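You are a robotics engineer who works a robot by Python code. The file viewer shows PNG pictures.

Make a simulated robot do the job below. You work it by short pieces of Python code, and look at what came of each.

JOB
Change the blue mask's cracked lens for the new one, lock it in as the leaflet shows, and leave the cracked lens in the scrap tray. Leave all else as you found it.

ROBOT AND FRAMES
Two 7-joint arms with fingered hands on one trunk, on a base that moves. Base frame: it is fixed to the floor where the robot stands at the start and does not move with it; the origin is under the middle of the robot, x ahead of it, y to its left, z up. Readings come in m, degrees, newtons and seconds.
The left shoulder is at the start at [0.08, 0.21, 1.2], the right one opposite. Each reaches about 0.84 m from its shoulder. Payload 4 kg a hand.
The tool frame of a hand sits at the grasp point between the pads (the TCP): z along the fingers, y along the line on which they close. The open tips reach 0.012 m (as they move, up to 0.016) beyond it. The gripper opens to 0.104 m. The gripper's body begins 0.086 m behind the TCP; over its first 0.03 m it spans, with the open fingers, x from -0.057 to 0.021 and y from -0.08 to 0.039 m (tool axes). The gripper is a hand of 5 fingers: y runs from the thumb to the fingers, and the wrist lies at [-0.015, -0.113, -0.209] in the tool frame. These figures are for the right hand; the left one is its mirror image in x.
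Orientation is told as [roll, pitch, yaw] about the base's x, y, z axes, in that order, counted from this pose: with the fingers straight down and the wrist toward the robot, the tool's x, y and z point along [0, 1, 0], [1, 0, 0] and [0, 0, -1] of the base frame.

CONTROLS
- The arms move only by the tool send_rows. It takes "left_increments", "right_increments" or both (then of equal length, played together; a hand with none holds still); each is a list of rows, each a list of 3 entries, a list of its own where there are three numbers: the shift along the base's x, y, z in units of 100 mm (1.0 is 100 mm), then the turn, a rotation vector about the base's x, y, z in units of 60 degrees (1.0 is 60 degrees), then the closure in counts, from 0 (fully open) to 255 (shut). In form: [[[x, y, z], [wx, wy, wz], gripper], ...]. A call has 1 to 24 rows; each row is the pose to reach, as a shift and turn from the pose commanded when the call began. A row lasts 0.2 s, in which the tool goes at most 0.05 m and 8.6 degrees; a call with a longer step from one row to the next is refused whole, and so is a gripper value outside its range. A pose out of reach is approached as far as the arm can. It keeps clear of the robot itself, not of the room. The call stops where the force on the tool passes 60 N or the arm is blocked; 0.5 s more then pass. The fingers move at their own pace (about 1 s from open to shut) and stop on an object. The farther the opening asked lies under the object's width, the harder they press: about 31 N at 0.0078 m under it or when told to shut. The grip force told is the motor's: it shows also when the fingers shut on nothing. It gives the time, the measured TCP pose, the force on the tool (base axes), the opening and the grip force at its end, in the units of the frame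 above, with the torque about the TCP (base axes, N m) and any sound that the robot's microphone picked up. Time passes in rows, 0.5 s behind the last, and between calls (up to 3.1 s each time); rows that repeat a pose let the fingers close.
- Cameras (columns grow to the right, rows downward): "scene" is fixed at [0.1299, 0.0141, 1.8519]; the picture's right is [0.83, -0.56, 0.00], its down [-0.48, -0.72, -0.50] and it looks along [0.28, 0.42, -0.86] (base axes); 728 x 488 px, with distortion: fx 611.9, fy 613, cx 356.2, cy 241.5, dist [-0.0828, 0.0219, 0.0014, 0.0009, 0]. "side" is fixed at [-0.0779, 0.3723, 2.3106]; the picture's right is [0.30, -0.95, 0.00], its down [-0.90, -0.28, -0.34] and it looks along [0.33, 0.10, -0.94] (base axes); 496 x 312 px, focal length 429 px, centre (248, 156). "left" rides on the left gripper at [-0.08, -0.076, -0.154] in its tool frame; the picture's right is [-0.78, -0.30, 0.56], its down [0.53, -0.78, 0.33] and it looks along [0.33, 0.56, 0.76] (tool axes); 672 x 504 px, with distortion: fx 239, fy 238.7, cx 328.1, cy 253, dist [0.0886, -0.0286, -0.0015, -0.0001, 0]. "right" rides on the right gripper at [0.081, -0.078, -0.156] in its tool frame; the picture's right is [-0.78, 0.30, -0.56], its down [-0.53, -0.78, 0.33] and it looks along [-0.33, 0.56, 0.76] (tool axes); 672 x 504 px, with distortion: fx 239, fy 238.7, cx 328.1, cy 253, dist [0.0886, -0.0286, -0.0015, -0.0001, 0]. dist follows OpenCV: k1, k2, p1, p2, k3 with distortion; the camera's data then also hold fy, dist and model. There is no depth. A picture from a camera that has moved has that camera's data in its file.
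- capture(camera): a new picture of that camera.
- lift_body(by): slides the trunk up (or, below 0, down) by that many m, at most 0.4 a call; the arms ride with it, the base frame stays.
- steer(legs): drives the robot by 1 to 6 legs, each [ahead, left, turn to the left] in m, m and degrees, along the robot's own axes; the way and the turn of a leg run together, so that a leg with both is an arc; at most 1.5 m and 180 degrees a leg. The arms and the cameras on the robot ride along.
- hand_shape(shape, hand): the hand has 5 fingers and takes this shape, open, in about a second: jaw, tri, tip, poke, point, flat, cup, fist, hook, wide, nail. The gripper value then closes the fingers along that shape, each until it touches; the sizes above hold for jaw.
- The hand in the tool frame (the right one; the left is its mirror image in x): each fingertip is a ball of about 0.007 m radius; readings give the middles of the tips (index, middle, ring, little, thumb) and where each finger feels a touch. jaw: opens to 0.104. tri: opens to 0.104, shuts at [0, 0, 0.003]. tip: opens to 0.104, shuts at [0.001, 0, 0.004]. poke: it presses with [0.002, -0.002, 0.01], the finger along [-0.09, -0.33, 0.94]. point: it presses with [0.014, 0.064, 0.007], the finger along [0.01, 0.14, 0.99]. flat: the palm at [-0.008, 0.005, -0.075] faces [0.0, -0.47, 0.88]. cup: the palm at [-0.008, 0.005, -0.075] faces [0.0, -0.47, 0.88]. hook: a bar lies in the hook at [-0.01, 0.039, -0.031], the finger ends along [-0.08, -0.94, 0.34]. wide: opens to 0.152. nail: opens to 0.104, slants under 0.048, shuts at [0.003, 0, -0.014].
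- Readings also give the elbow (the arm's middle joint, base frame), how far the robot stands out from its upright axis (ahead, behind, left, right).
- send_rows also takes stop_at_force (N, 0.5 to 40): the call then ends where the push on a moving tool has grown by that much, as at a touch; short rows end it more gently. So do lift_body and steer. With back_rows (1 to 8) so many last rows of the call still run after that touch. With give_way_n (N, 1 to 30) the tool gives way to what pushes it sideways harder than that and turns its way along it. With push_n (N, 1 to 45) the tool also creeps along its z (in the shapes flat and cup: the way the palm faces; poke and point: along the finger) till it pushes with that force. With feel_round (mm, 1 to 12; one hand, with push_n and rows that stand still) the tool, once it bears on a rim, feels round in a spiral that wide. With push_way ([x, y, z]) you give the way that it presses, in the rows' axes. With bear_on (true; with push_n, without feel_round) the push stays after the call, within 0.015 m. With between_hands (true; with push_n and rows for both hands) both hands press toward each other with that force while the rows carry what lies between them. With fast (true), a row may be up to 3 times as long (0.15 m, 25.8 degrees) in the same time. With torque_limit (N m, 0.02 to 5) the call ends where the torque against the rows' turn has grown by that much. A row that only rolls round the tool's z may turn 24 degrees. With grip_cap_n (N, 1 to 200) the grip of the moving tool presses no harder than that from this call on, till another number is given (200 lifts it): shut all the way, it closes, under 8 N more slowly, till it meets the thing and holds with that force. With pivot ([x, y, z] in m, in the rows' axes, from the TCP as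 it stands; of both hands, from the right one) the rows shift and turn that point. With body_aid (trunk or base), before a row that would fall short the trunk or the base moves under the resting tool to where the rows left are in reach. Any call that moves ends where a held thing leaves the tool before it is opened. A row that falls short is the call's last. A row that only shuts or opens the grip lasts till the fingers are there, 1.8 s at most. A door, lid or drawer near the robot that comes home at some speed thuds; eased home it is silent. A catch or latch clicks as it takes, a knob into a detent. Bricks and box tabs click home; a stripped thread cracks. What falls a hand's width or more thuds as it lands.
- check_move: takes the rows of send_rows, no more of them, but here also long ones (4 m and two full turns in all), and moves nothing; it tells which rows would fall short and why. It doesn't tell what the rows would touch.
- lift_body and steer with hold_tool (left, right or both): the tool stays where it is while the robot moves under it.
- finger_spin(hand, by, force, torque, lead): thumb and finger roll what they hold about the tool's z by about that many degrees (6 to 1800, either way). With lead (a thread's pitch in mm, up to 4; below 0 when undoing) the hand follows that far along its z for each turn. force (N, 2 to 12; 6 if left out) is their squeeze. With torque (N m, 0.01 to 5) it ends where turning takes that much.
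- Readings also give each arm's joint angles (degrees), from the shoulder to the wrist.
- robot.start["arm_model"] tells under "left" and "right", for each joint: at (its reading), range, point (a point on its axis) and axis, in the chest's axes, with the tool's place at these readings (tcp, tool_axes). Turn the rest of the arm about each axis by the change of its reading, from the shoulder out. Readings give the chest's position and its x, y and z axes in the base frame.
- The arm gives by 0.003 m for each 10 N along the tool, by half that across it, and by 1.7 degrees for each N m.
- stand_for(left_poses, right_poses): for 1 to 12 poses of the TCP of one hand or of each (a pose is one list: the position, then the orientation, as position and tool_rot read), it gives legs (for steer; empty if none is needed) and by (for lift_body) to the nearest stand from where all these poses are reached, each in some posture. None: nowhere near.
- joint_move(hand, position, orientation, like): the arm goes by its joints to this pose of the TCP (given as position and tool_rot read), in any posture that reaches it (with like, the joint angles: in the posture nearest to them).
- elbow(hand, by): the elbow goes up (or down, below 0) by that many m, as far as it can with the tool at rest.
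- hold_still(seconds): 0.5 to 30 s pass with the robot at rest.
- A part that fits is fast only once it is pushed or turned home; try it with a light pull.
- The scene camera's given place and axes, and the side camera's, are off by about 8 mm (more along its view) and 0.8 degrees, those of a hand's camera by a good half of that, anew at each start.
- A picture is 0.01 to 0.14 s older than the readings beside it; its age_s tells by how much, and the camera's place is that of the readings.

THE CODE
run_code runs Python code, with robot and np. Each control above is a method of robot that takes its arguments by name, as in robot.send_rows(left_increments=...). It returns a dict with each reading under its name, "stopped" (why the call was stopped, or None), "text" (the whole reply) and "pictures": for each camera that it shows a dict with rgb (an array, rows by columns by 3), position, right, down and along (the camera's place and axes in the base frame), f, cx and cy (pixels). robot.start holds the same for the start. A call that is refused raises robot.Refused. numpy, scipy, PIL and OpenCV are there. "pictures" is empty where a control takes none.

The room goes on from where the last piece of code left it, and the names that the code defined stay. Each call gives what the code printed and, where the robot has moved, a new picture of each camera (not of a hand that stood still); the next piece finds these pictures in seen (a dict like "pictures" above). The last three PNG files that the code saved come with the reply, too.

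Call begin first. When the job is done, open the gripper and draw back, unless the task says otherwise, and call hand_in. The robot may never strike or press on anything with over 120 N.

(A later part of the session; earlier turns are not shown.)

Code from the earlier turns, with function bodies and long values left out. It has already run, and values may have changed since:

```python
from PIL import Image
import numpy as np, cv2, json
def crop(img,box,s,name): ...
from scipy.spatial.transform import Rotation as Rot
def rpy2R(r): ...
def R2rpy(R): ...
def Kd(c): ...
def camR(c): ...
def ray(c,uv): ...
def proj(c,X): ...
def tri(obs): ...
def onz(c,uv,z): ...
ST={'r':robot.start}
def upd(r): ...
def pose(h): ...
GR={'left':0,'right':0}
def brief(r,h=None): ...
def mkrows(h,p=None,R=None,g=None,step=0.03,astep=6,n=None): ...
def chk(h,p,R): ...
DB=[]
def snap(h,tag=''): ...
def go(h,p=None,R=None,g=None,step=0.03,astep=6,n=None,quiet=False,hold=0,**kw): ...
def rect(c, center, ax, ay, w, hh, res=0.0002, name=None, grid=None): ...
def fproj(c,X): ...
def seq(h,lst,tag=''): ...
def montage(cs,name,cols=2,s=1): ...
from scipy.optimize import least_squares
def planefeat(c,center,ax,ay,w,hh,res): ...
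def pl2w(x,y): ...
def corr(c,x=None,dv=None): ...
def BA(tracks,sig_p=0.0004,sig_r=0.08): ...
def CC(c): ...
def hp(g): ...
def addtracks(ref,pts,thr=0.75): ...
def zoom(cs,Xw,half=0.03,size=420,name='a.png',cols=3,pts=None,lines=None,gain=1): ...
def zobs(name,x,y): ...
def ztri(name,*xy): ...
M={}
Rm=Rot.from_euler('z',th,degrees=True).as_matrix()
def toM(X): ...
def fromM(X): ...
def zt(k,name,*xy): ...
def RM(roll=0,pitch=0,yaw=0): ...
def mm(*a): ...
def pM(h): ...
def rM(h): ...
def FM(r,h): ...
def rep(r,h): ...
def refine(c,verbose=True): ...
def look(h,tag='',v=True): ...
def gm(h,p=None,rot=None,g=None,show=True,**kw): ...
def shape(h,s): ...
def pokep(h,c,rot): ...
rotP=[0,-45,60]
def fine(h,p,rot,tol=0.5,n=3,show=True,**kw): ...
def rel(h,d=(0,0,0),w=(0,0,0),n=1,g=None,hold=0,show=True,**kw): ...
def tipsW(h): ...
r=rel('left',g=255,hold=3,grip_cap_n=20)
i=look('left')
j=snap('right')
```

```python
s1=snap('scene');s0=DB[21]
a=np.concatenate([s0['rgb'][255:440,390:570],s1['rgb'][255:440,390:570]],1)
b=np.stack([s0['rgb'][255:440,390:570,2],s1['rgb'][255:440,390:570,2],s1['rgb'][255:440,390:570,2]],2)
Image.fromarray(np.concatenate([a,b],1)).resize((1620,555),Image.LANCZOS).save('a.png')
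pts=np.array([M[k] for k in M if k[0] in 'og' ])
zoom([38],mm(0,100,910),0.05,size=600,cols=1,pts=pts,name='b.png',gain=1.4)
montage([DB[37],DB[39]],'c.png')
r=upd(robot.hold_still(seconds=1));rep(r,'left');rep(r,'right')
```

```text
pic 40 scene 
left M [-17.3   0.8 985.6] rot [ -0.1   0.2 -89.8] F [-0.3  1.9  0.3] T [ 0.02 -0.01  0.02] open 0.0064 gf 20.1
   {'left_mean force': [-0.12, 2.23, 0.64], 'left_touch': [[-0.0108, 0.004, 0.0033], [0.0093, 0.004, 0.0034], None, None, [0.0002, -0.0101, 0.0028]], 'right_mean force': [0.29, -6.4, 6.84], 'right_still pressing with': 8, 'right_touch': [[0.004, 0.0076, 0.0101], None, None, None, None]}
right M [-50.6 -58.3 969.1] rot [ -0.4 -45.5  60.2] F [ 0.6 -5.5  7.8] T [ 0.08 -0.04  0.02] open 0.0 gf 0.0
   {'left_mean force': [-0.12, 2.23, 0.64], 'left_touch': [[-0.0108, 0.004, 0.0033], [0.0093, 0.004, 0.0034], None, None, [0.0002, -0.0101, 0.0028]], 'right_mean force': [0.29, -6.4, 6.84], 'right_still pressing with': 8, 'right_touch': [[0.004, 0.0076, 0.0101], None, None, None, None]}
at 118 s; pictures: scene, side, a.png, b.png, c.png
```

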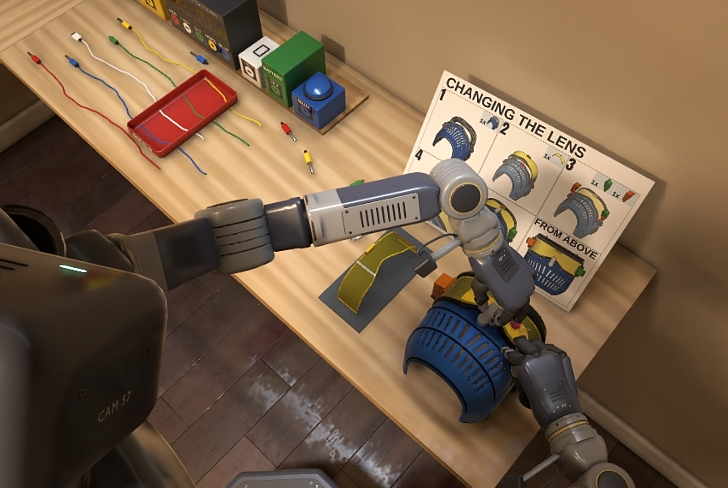

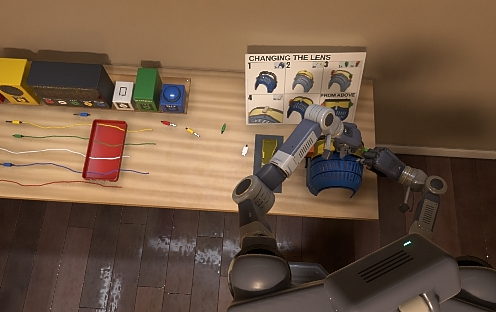

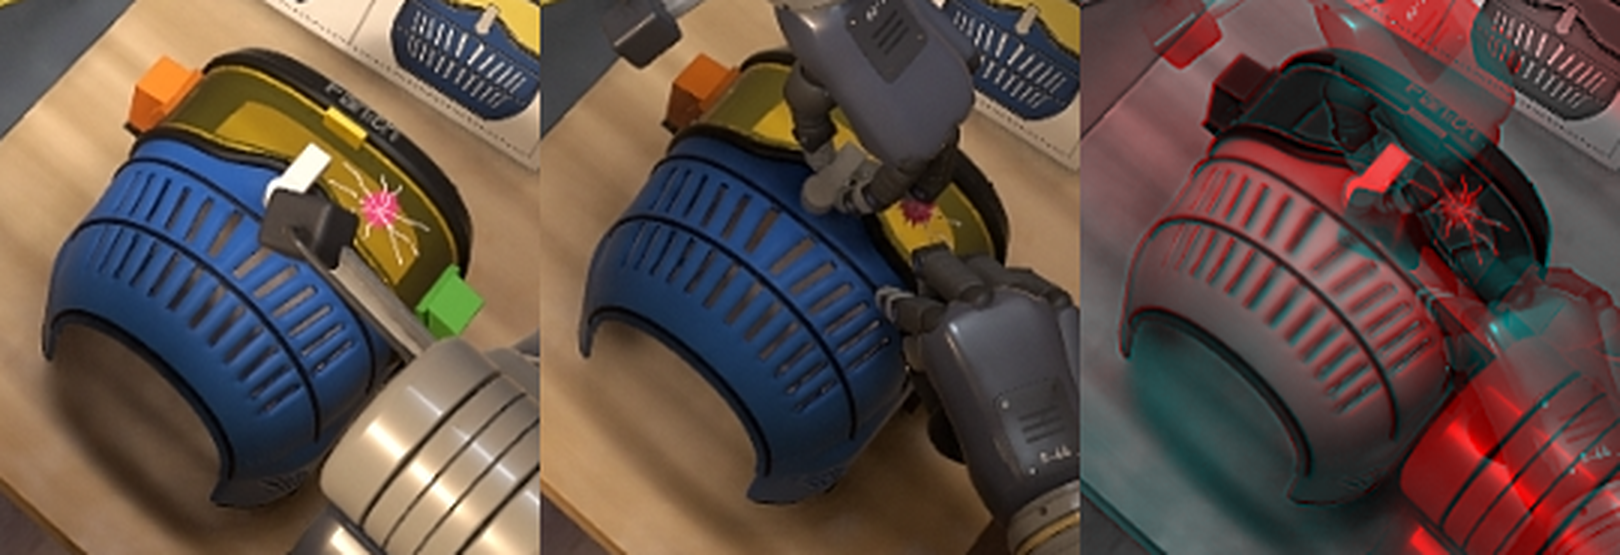

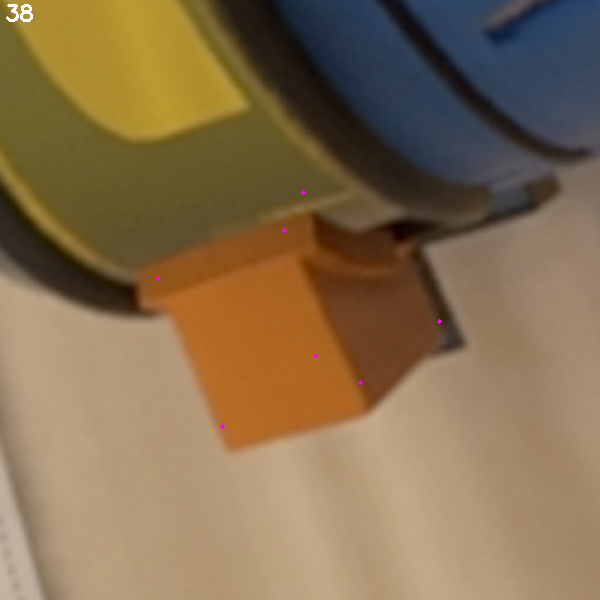

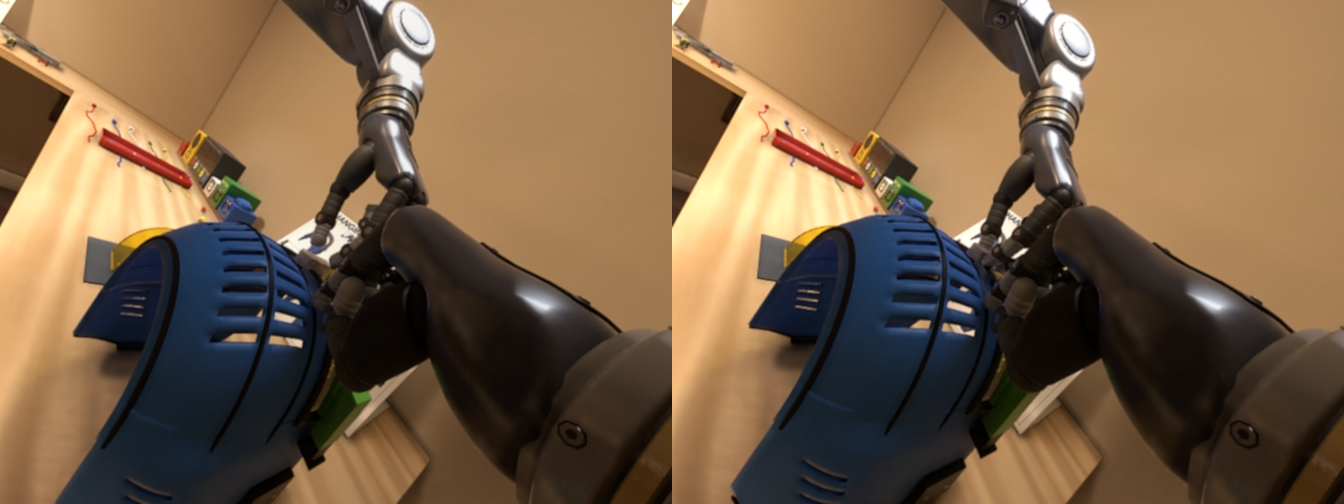

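```python
def rep(r,h):
    f=r.get(h+'_mean force',r[h+'_force'])
    print(h,'M',pM(h),'rot',rM(h),'F',(np.array(f)@Rm).round(1),'T',(np.array(r[h+'_torque'])@Rm).round(2),'open',r[h+'_opening'],'gf',r[h+'_gripper_force'],'touch',None if h+'_touch' not in r else [int(t is not None) for t in r[h+'_touch']])
    ex={k:v for k,v in r.items() if k not in robot.start and 'allow a turn' not in k and 'mean force' not in k and '_touch' not in k and not k.startswith('stopped')}
    if r.get('stopped'): print('  STOPPED',r['stopped'][:110])
    if ex: print('  ',ex)
r=rel('right',[0,-0.7,1.5],hold=3)
for k in range(4):
    r=rel('left',[0,0.5 if k==0 else 0,1.2],hold=3);rep(r,'right')
i=look('left');j=snap('right')
zoom([i,j],mm(-25,-10,990),0.06,size=600,cols=2,gain=1.4)
```

```text
right M [-48.1 -56.8 971.3] rot [ -0.4 -45.5  60.4] F [ 0.  -2.5  8. ] T [ 0.11  0.02 -0.04] open 0.0 gf 0.1 touch [1, 0, 0, 0, 0]
left M [-18.2   0.9 986.2] rot [ -0.1   0.2 -89.9] F [ 1.   0.1 -2.4] T [-0.03 -0.02 -0.02] open 0.0064 gf 19.9 touch [1, 1, 0, 0, 1]
right M [-48.4 -56.6 971.1] rot [ -0.5 -45.6  60.4] F [ 1.8 -1.5  9.3] T [ 0.1   0.   -0.02] open 0.0 gf 0.1 touch [1, 0, 0, 0, 0]
left M [-17.1   0.8 987.2] rot [  0.    0.  -89.7] F [ 1.2 -0.1 -5.6] T [-0.04 -0.02  0.1 ] open 0.0048 gf 19.4 touch [1, 1, 0, 0, 1]
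right M [-49.  -57.3 971.2] rot [ -0.4 -45.5  60.3] F [ 0.6 -2.5  9.6] T [ 0.09 -0.01 -0.02] open 0.0 gf 0.0 touch [1, 0, 0, 0, 0]
left M [-17.6  -0.9 991.1] rot [  0.2  -0.2 -90.2] F [ 1.8 -1.9 -2.4] T [-0.06 -0.    0.02] open 0.0047 gf 20.2 touch [1, 1, 0, 0, 1]
   {'heard': 'pop'}
right M [-50.2 -58.7 970.5] rot [ -0.3 -45.4  60.5] F [ 0.7 -2.7  8.3] T [0.06 0.   0.02] open 0.0 gf 0.1 touch [1, 0, 0, 0, 0]
   {'heard': 'pop'}
left M [-17.5   0.7 989.7] rot [  0.    0.  -90.1] F [ 1.9 -3.1 -0.5] T [-0.02  0.04  0.03] open 0.0048 gf 20.3 touch [1, 1, 0, 0, 1]
right M [-48.6 -58.4 968.7] rot [ -0.5 -45.4  60.3] F [ 0.6 -2.9  6.9] T [ 0.09 -0.03 -0.02] open 0.0 gf 0.0 touch [1, 0, 0, 0, 0]
pic 41 left 
refine n 15 px before 0.5119588560495629 shift M mm [-0.  -0.5 -0.2] deg [ 0.03 -0.01  0.05]
pic 42 right
at 124 s; pictures: scene, left, side, a.png
```

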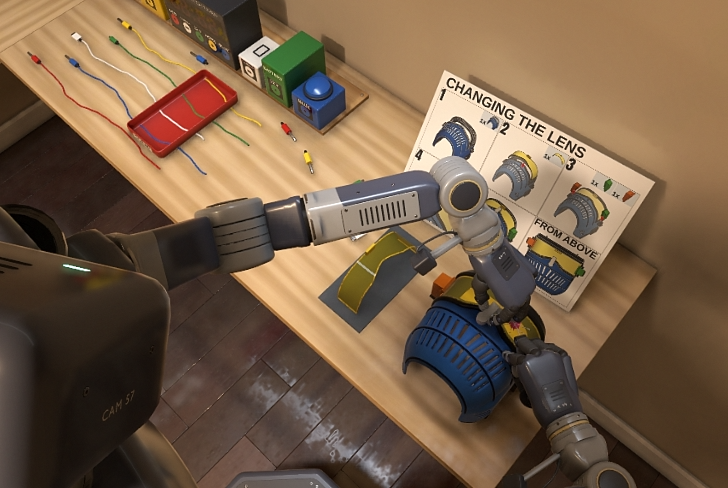

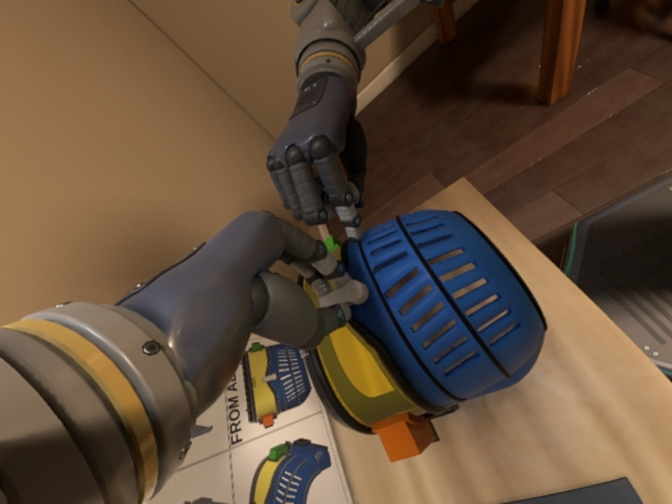

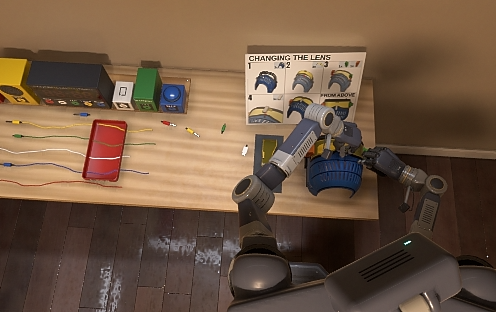

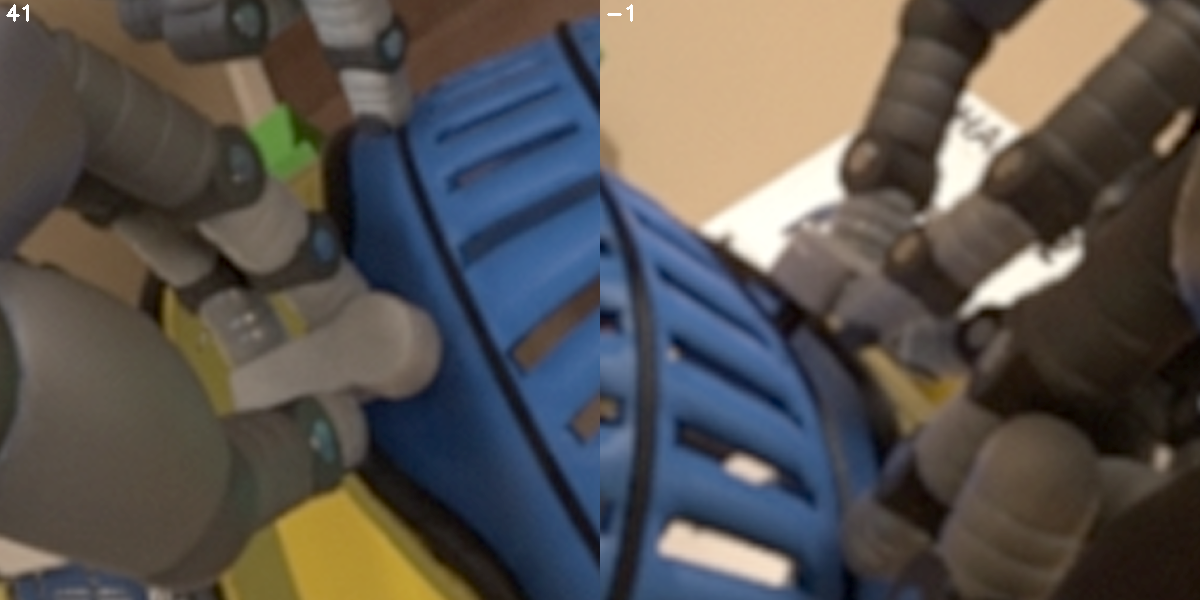

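```python
r=rel('left',[0.3,-0.5,3],n=2,hold=2)
r=rel('left',[0,0,10],n=6,hold=2,stop_at_force=5)
if not r['stopped']:
    i=look('left');j=snap('right')
    r=rel('right',[0,-3,12],n=3,hold=1)
    r=rel('left',[0,0,15],n=3,hold=2)
    i2=look('left');j2=snap('right')
    zoom([i,j,i2,j2],mm(-25,0,995),0.05,size=600,cols=2,gain=1.6)
```

```text
left M [-17.4  -0.4 993.4] rot [  0.1   0.  -90.2] F [ 0.1 -0.1  0.2] T [0.02 0.01 0.02] open 0.0048 gf 19.8 touch [1, 1, 0, 0, 1]
left M [ -17.6   -2.  1003.2] rot [  0.1   0.  -90.2] F [ 0.1 -0.2 -0.1] T [ 0.01 -0.04 -0.03] open 0.0048 gf 19.9 touch [1, 1, 0, 0, 1]
pic 43 left 
refine n 15 px before 0.07349570515054987 shift M mm [ 0.5 -0.  -0.5] deg [ 0.03  0.01 -0.02]
pic 44 right 
right M [-50.1 -60.  978.1] rot [ -0.2 -45.   60.5] F [ 1.  -0.   0.2] T [ 0.   -0.02 -0.02] open 0.0 gf 0.0 touch None
left M [ -16.9    2.6 1017.7] rot [  0.1  -0.1 -90.2] F [0.1 0.4 0.1] T [-0.02  0.01  0.03] open 0.0048 gf 19.7 touch [1, 1, 0, 0, 1]
pic 45 left 
refine n 15 px before 0.49993730370658324 shift M mm [ 0.6 -0.5 -0.3] deg [0.06 0.02 0.01]
pic 46 right
at 129 s; pictures: scene, right, left, side, a.png
```

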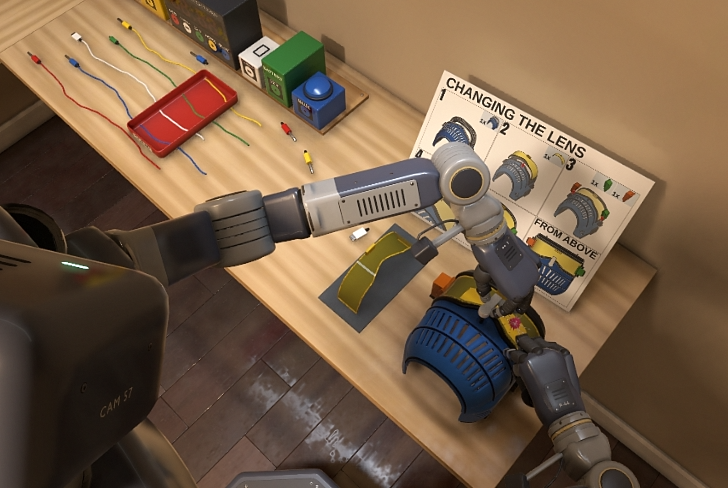

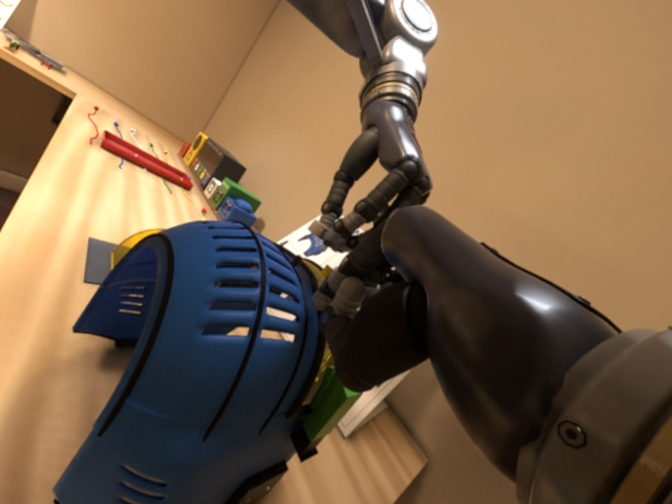

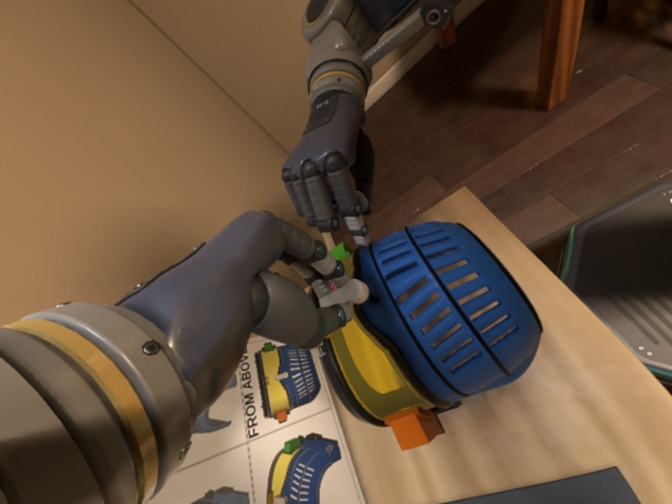

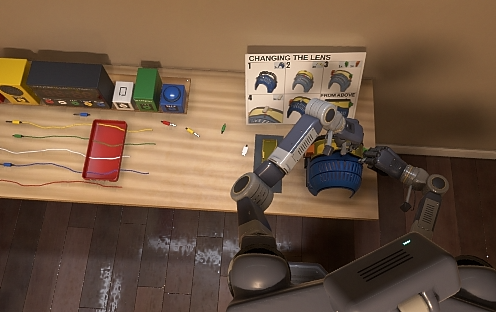

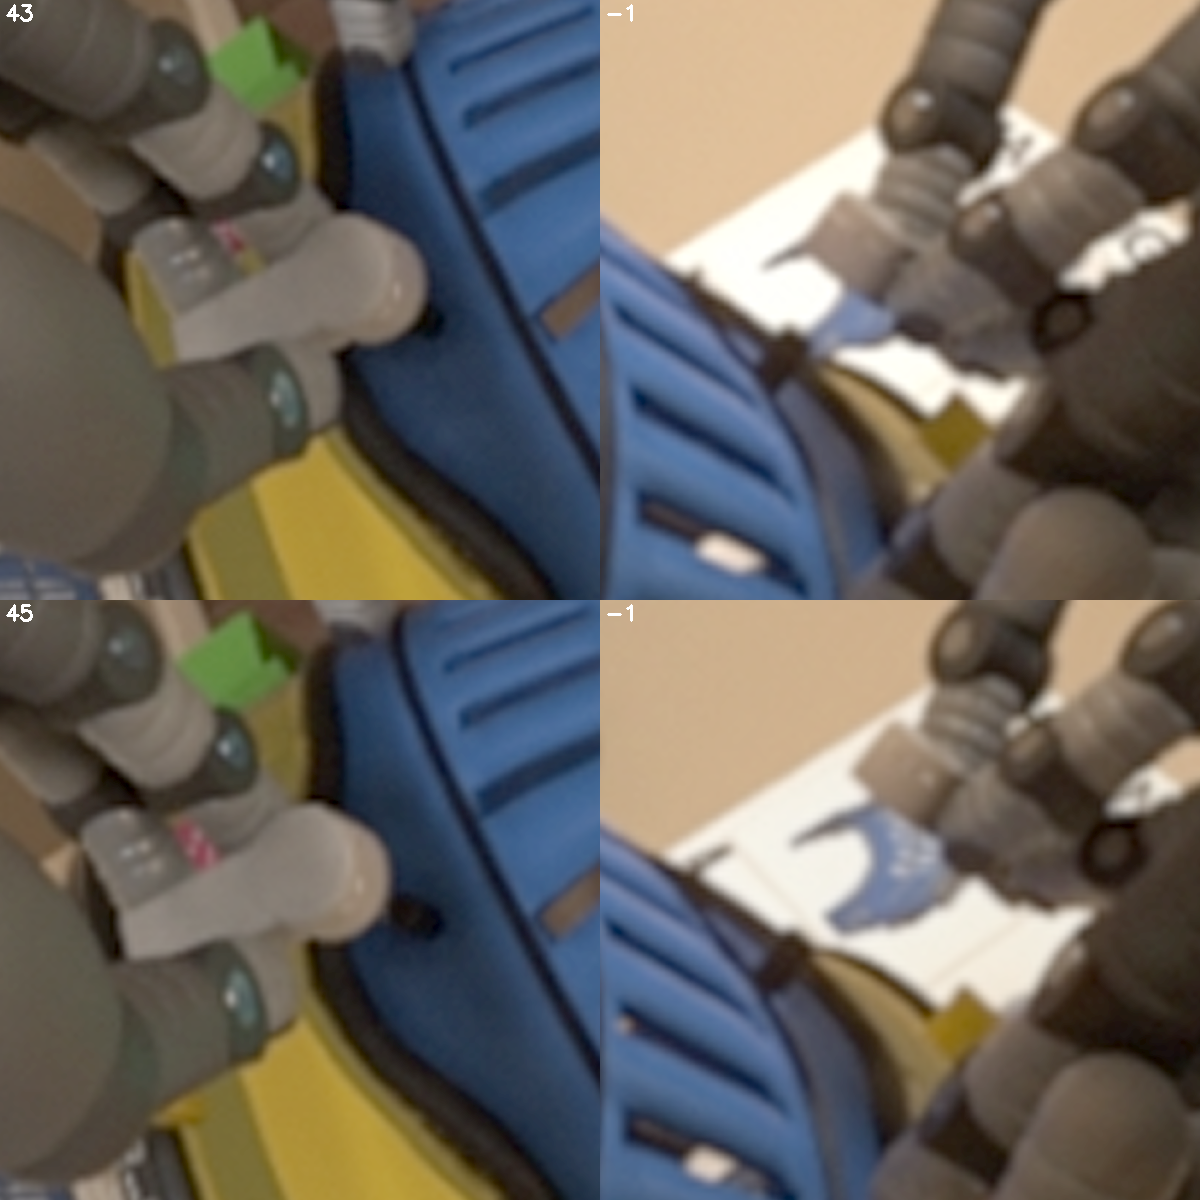

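```python
HE={}
for h in ['left','right']:
    cs=[c for c in DB if c['cam']==h]
    Rr_=Rot.from_matrix([c['R'].T@camR(c).T for c in cs]);Rtc=Rr_.mean().as_matrix()
    t=np.array([(camR(c).T@Rtc.T).T@(c['position']-c['p']) for c in cs])
    HE[h]=(t.mean(0),Rtc);print(h,len(cs),t.mean(0),t.std(0)*1000,np.degrees((Rr_*Rr_.mean().inv()).as_rotvec().std(0)))
def tcpc(c):
    if isinstance(c,int):c=DB[c]
    t,Rtc=HE[c['cam']];R=camR(c).T@Rtc.T;return c['position']-R@t,R
for i in [34,36,38,41,43,45]:
    p,R=tcpc(i);print(i,(toM(DB[i]['p'])*1000).round(1),(toM(p)*1000).round(1),R2rpy(Rm.T@R).round(2))
r=robot.capture(camera='left');print(r.keys());print(r['text'][:400])
```

```text
left 21 [-0.0804969  -0.07661677 -0.15289031] [1.03719617 0.62042566 0.64398149] [0.07958624 0.08414262 0.07964675]
right 23 [ 0.08069114 -0.07819528 -0.15698461] [0.79379939 0.94712497 0.93077295] [0.07306221 0.08609264 0.08286822]
34 [ -17.6   -1.2 1050.6] [ -18.1   -1.1 1049.8] [ -0.16   0.11 -89.87]
36 [ -16.1   -0.3 1003.4] [ -16.2   -0.1 1003.2] [ -0.06   0.1  -89.98]
38 [-17.4   0.8 985.6] [-18.6   0.6 986. ] [ -0.     0.19 -89.83]
41 [-17.5   0.7 989.7] [-16.8   0.3 990.2] [  0.17  -0.07 -90.06]
43 [ -17.6   -2.  1003.2] [ -18.2   -1.2 1003.8] [  0.13   0.   -90.19]
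45 [ -16.9    2.6 1017.7] [ -17.9    1.7 1018.3] [  0.05  -0.02 -90.2 ]
dict_keys(['stopped', 'text', 'taken', 'pictures'])
taken
at 129 s; pictures: none, as the robot has not moved
```

```python
c=CC(31)
for uv in [(0,385),(150,470),(165,220),(167,162),(95,110),(86,299),(149,345)]: print(uv,(toM(onz(c,uv,0.783))*1000).round(0))
gm('left',[-30,100,1070],[0,0,-70])
gm('right',[-60,-150,1050],[0,-45,60])
gm('left',[-100,420,1000],[0,0,-10])
gm('left',[-100,500,840],[5,0,0]);print(ST['r']['left_joint angles'])
i=look('left')
zoom([i],pose('left')[0],0.05,size=600,cols=1)
```

```text
(0, 385) [-233.  267.  783.]
(150, 470) [-223.   66.  783.]
(165, 220) [ 36. 332. 783.]
(167, 162) [124. 421. 783.]
(95, 110) [101. 546. 783.]
(86, 299) [-121.  293.  783.]
(149, 345) [-121.  187.  783.]
left M [ -29.3   96.6 1073.1] rot [ -0.   -0.1 -70.1] F [ 1.1 -0.7 -0.8] T [0.02 0.05 0.04] open 0.0046 gf 20.6 touch [1, 1, 0, 0, 1]
right M [ -61.9 -150.8 1050.6] rot [  0.6 -45.2  59.2] F [ 0.2  0.1 -1. ] T [ 0.    0.01 -0.01] open 0.0 gf 0.1 touch None
left M [-102.2  422.2  997. ] rot [-0.1  0.2 -9.9] F [ 0.6  0.9 -0.3] T [0.   0.01 0.  ] open 0.0046 gf 20.0 touch [1, 1, 0, 0, 1]
left M [-99.9 500.4 840.8] rot [5.  0.1 0.2] F [-0.2 -0.9 -0.6] T [-0.03 -0.01 -0.01] open 0.0046 gf 19.9 touch [1, 1, 0, 0, 1]
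[69.8, 14.9, -39.0, 69.8, 30.3, -49.3, -44.0]
pic 47 left 
refine: few 1
at 137 s; pictures: scene, right, left, side, a.png
```

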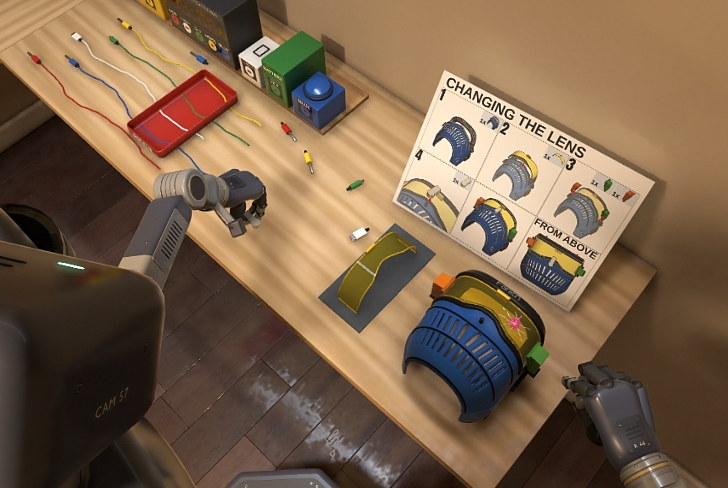

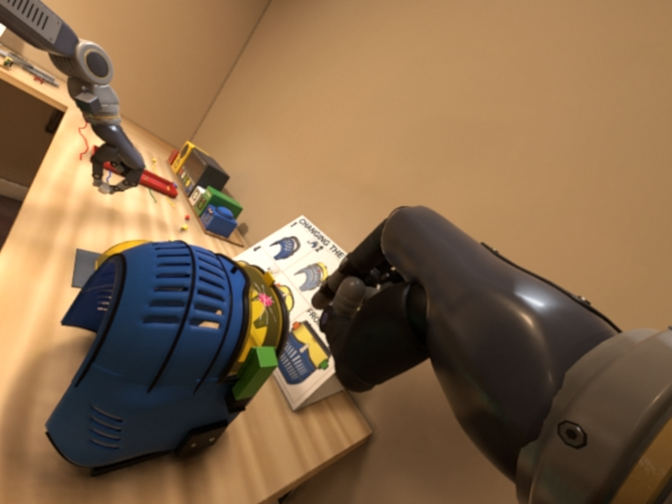

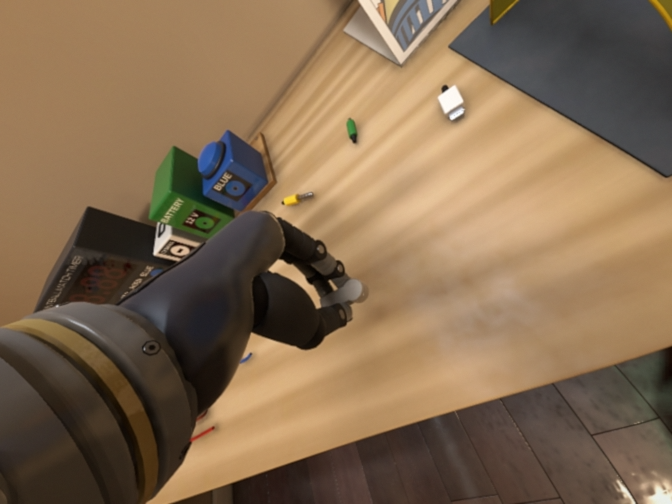

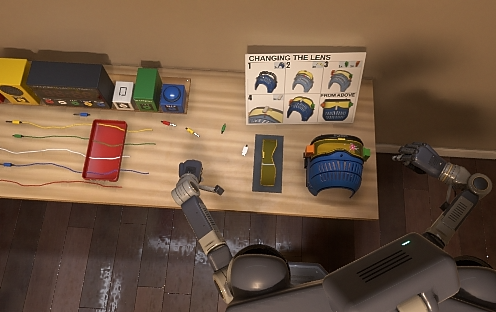

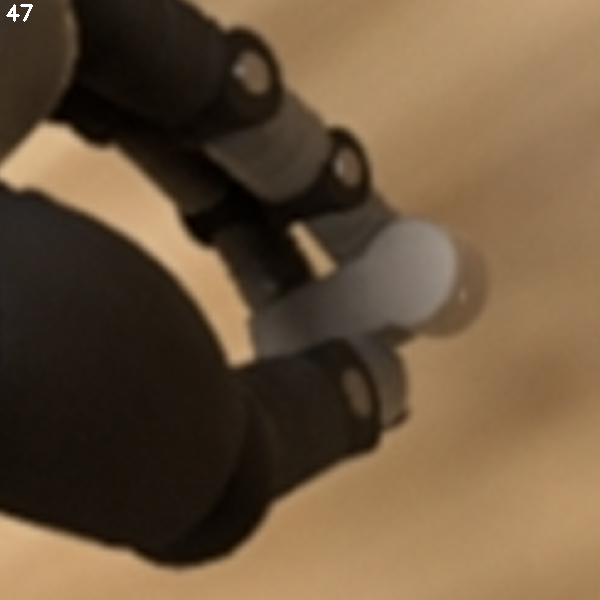

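```python
gm('left',[-100,500,806],[5,0,0],step=0.01)
r=rel('left',[0,0,-16],n=16,stop_at_force=2)
if r['stopped']:
    i0=look('left',v=False);clip_put=(pM('left'),rM('left'))
    r=rel('left',g=190,hold=3)
    i=look('left',v=False)
    r=rel('left',[0,0,30],n=4)
    i2=look('left',v=False)
    zoom([i0,i,i2],mm(-100,495,795),0.05,size=500,cols=3,gain=1.3)
```

```text
left M [-99.5 497.  806.7] rot [5.3 0.  0.3] F [0.3 0.2 0.7] T [ 0.01 -0.   -0.01] open 0.0046 gf 20.0 touch [1, 1, 0, 0, 1]
left M [-100.2  500.4  793.6] rot [5.3 0.  0.3] F [0.7 0.1 0.4] T [ 0.04  0.01 -0.02] open 0.0062 gf 20.0 touch [1, 1, 0, 0, 1]
  STOPPED stopped in row 15 (left hand): the force on the tool changed by as much as was asked; the commanded pose now l
pic 48 left 
left M [-100.6  500.7  793.9] rot [ 5.3 -0.1  0.3] F [0.1 0.1 0.3] T [0.   0.01 0.  ] open 0.0269 gf 0.1 touch None
pic 49 left 
left M [-101.   499.5  823.4] rot [ 5.3 -0.1  0.3] F [0.  0.1 0.2] T [-0.01  0.    0.  ] open 0.0269 gf 0.0 touch None
pic 50 left
at 145 s; pictures: scene, left, side, a.png
```

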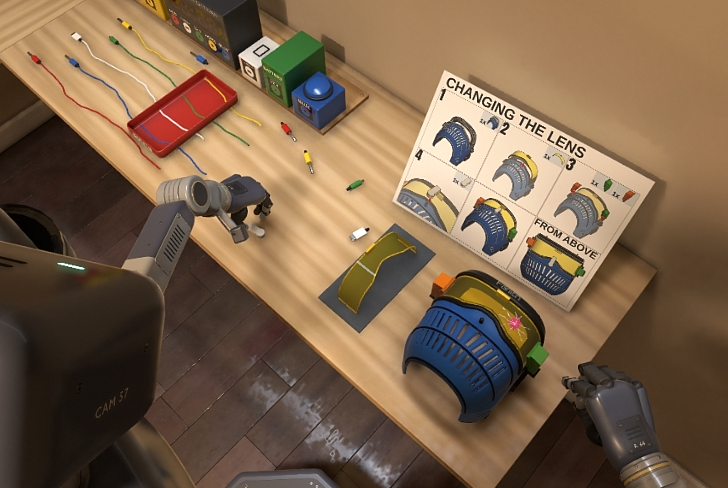

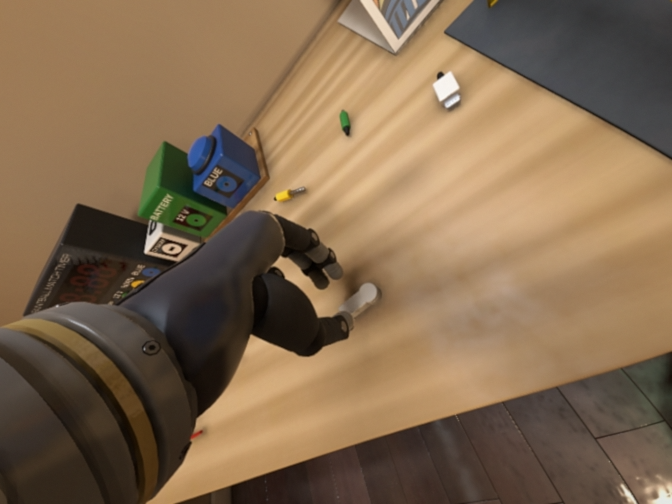

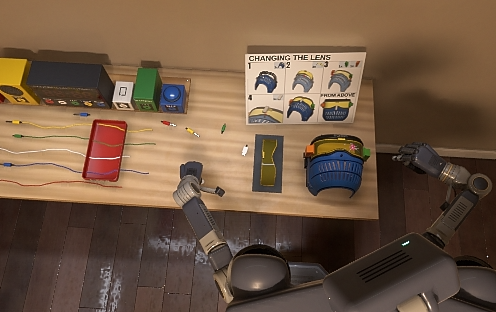

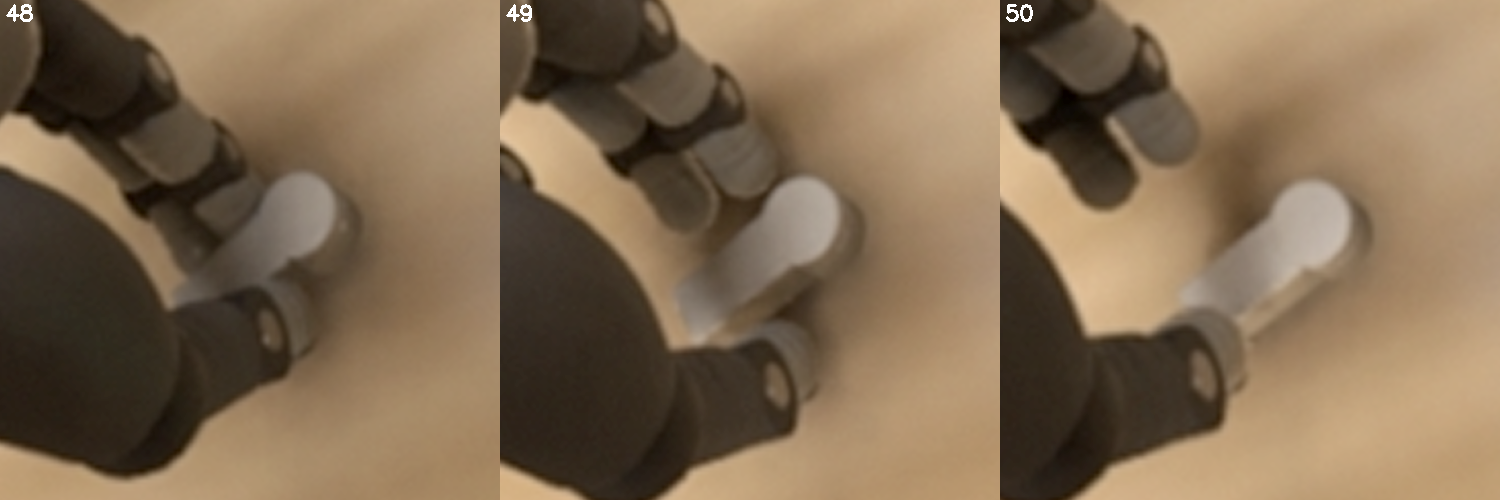

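```python
gm('left',[-80,400,980],[0,0,-10],show=False)
shape('left','tip')
gm('left',[-10,200,1010],[-10,0,-40],g=150);a=look('left')
b=look('right')
gm('right',[-20,-220,900],[0,-45,50]);c_=look('right')
gm('right',[-30,-110,1030],[0,-10,40]);d=look('right')
zoom([b,c_],mm(-30,-90,810),0.09,size=700,cols=2,gain=1.8,name='a.png')
zoom([a,b,c_,d],mm(0,-98,905),0.04,size=500,cols=2,gain=1.4,name='b.png',pts=np.array([M[k] for k in M if k[0]=='g']))
zoom([a,d],mm(0,102,915),0.04,size=500,cols=2,gain=1.4,name='c.png',pts=np.array([M[k] for k in M if k[0]=='o']))
```

```text
left M [  -9.2  197.3 1010.2] rot [ -9.8   0.2 -40.2] F [-0.6 -0.6 -0.1] T [-0.01  0.01  0.  ] open 0.0423 gf 0.2 touch None
pic 51 left 
refine n 60 px before 0.17487574959287108 shift M mm [ 0.3  0.2 -0.2] deg [-0.08  0.02  0.03]
pic 52 right 
refine n 29 px before 0.493135454975051 shift M mm [ 0.5  1.1 -0.5] deg [ 0.07 -0.13  0.06]
right M [ -18.1 -221.2  899.3] rot [ -0.2 -45.   50.2] F [-0.2 -0.4 -0.6] T [-0.02  0.01  0.03] open 0.0 gf 0.1 touch None
pic 53 right 
refine n 48 px before 0.6792613284131438 shift M mm [ 0.4 -1.  -0.3] deg [-0.06 -0.09  0.11]
right M [ -29.9 -107.8 1027.8] rot [-0.2 -9.9 40. ] F [-1.   0.6  0. ] T [-0.02 -0.    0.  ] open 0.0 gf 0.1 touch None
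pic 54 right 
refine n 70 px before 0.7320361960129327 shift M mm [ 0.2 -0.8  0.6] deg [0.13 0.06 0.08]
at 155 s; pictures: scene, right, left, side, a.png, b.png, c.png
```

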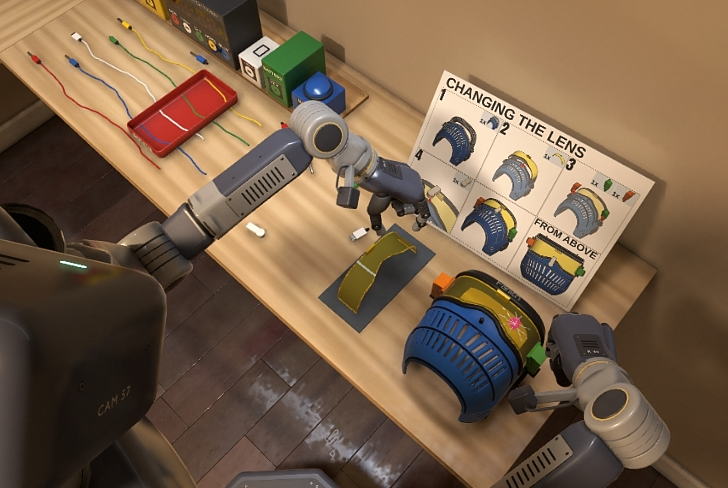

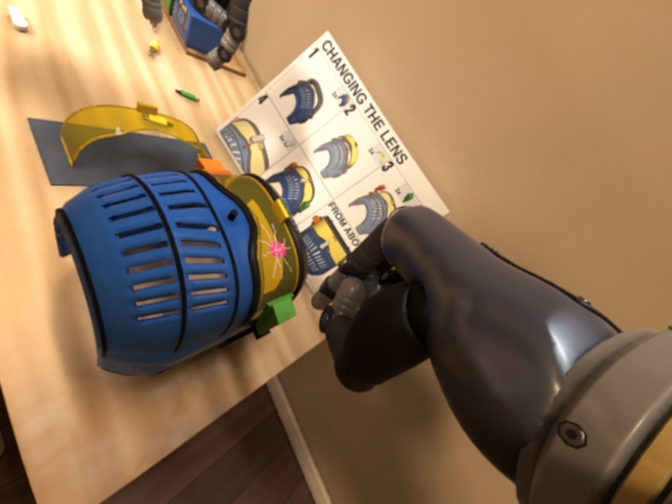

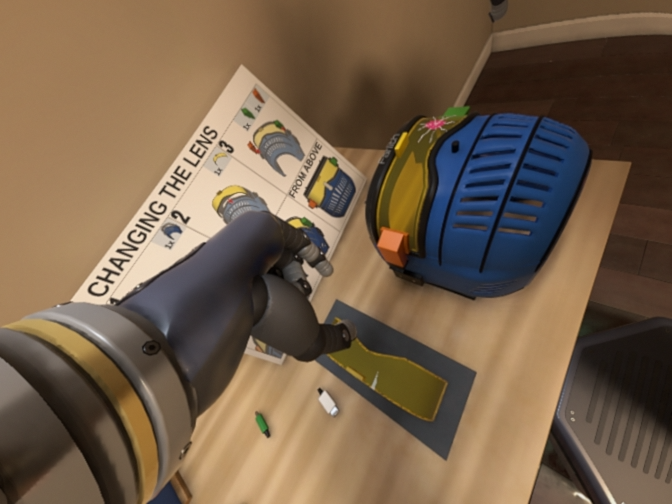

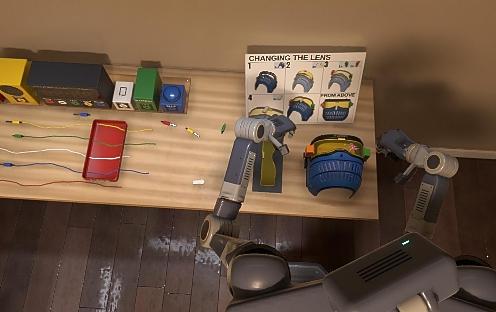

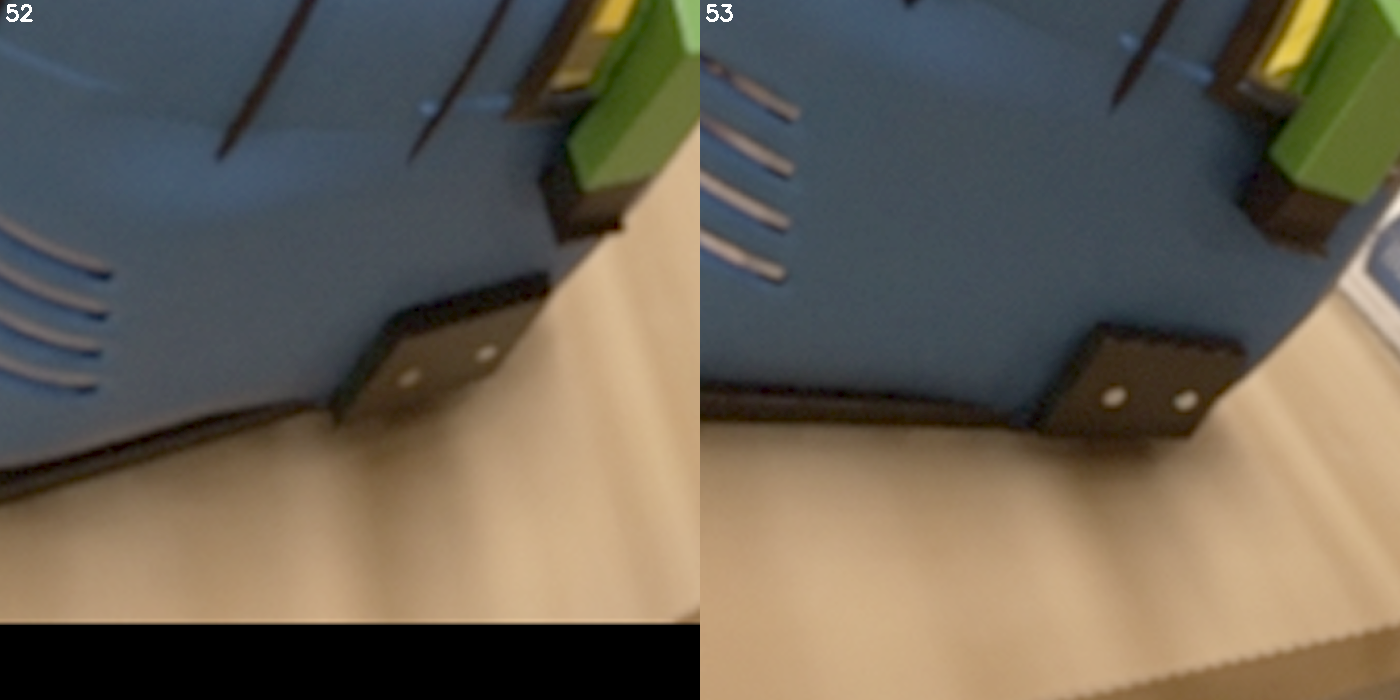

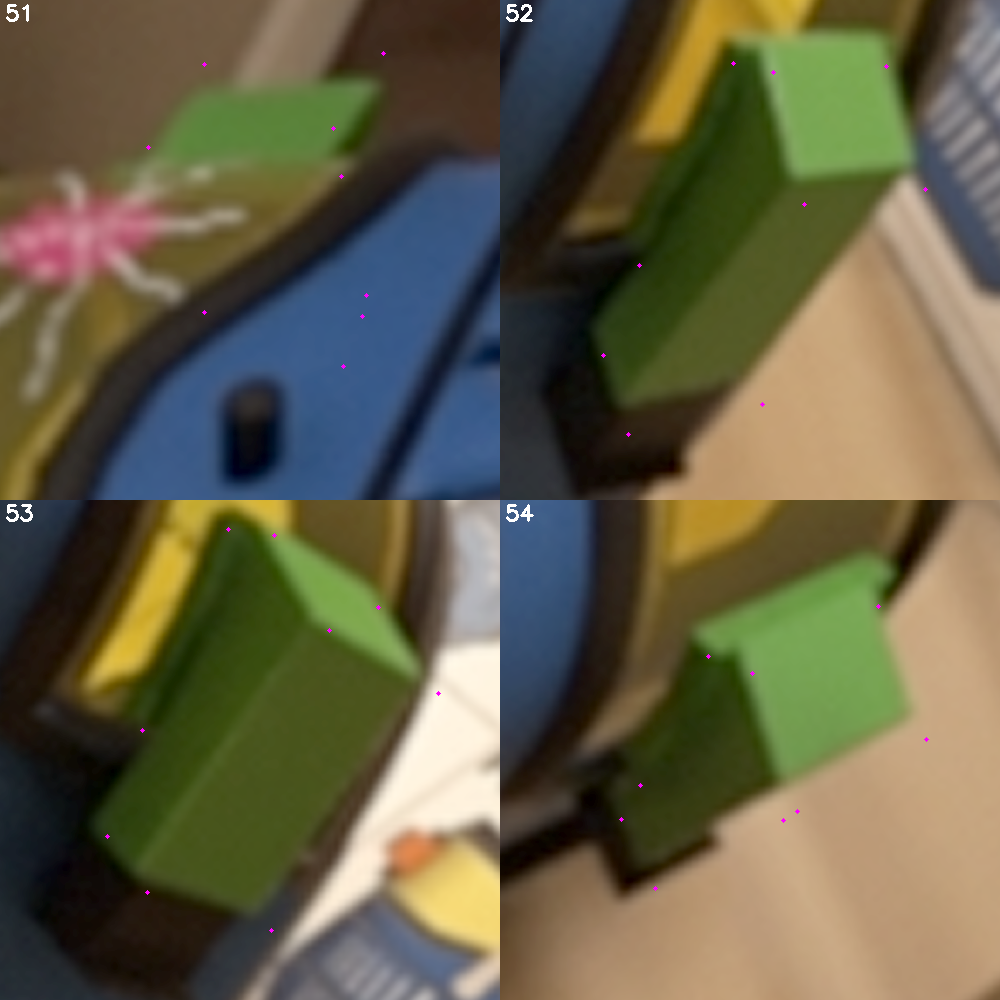

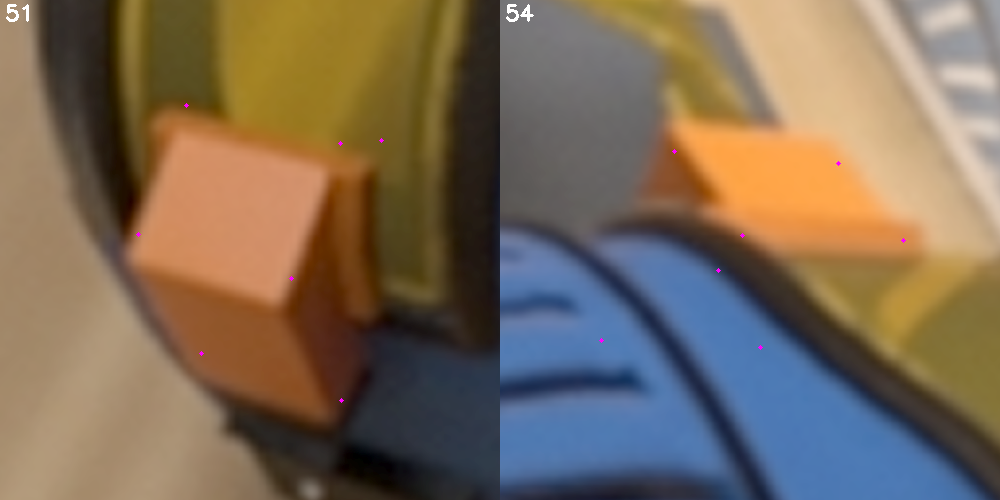

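```python
ML={k:toM(v)*1000 for k,v in M.items()}   # mask-local mm
MP=np.zeros(3)
def mk(p,mp=None):
    mp=MP if mp is None else mp
    p=np.array(p,float);return p@Rot.from_euler('z',mp[2],degrees=True).as_matrix().T+[mp[0],mp[1],0]
def mkw(p,mp=None): return fromM(mk(p,mp)/1000)
def fitmask(obs):
    global MP
    ob=[(ML[k],)+zobs(n,*xy) for k,n,xy in obs]
    f=lambda z:np.concatenate([fproj(c,mkw(p,z))[0]-uv for p,c,uv in ob])
    o=least_squares(f,MP,loss='soft_l1');MP=o.x;print('mask pose',MP.round(2),'res',f(MP).round(1))
fitmask([('gOR','b.png',(793,180)),('gOF','b.png',(913,163)),('gIR','b.png',(760,45)),('gBOR','b.png',(618,407)),('gOR','b.png',(313,610)),('gOF','b.png',(422,672)),('gBOR','b.png',(133,871)),('gOR','b.png',(780,785)),('gOF','b.png',(913,712)),('gOF','b.png',(198,90)),('gOR','b.png',(380,78)),
('oOF','c.png',(127,263)),('oOR','c.png',(283,307)),('oIR','c.png',(330,172)),('oIF','c.png',(176,131)),('oBOR','c.png',(333,428))])
zt('x','a.png',(337,427),(1032,436));zt('x','a.png',(492,372),(1192,437));zt('x','a.png',(408,377),(1114,397));zt('x','a.png',(486,353),(1186,400))
zoom([51,54,52,45],mkw([-35.5,0,978]),0.02,size=400,cols=4,gain=1.8,name='a.png')
```

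```text
mask pose [-0.5   4.79  0.05] res [-0.4 -0.2 -0.2  0.3  0.1  0.5 -0.1 -0.1 -0.4  0.5 -0.4  0.8 -0.5  0.5  0.1 -0.3 -0.3  0.  -0.4 -0.2 -0.6  0.   0.2 -0.2 -0.2 -0.   0.1 -0.1  0.1  0.2  0.1
 -0.2]
x [0.5182 0.1211 0.7862] M [-23.3 -94.5 786.2] 1.1
x [0.5614 0.1312 0.7878] M [ 21.1 -95.2 787.8] 0.5
x [0.5296 0.1225 0.8018] M [-11.9 -96.  801.8] 0.3
x [0.5504 0.1268 0.8029] M [  9.3 -96.8 802.9] 0.0
at 155 s; pictures: a.png
```

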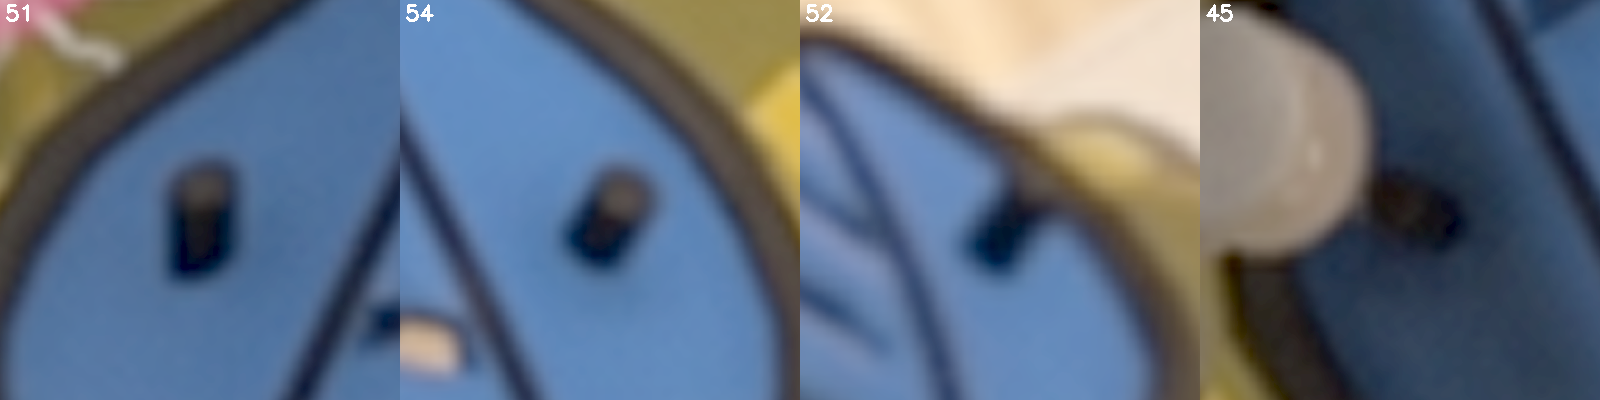

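```python
X,e=ztri('a.png',(203,186),(626,190),(1035,190));print('peg',toM(X)*1000,e);ML['peg']=toM(X)*1000-[MP[0],MP[1],0]
gm('right',pokep('right',[0,-40,1030],rotP),rotP,show=False)
fine('right',pokep('right',[1,5,980],rotP),rotP,tol=1.5);print(ST['r']['right_joint angles'])
r=rel('right',[0,0,-14],n=14,stop_at_force=3)
gm('left',[0,125,1000],[0,0,0],g=150,show=False)
fine('left',mk([0,102.5,955]),[0,0,0],tol=1.2);print(ST['r']['left_joint angles'])
i=look('left')
zoom([i],mkw([0,102,930]),0.05,size=700,cols=1,gain=1.3,pts=np.r_[[mkw(ML[k]) for k in ML if k[0]=='o'],tipsW('left')[[0,4]]])
```

```text
peg [-35.11284215   4.57979976 980.6       ] [[-0.6, -0.5], [-0.5, 0.1], [-0.3, 0.0]]
right M [ -0.5  -0.9 987.5] rot [  0.1 -45.1  60.1] F [-0.5  0.3 -0.4] T [0.02 0.   0.02] open 0.0 gf 0.0 touch None
[-2.0, 18.8, 16.3, 63.8, 79.2, -71.7, -96.0]
right M [ -0.3   0.4 977.2] rot [  0.1 -45.3  60.1] F [-0.6  0.1  1.7] T [0.02 0.01 0.01] open 0.0 gf 0.0 touch [1, 0, 0, 0, 0]
  STOPPED stopped in row 14 (right hand): the force on the tool changed by as much as was asked; the commanded pose now 
left M [ -0.9 106.5 955.4] rot [ 0.  0. -0.] F [0.2 0.  0.2] T [0.04 0.01 0.  ] open 0.0423 gf 0.1 touch None
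[11.1, 30.8, -51.4, 78.4, -0.3, -69.5, 42.0]
pic 55 left 
refine n 76 px before 0.5247096594260882 shift M mm [-0.4  0.3  1. ] deg [-0.07  0.01  0.04]
at 166 s; pictures: scene, right, left, side, a.png
```

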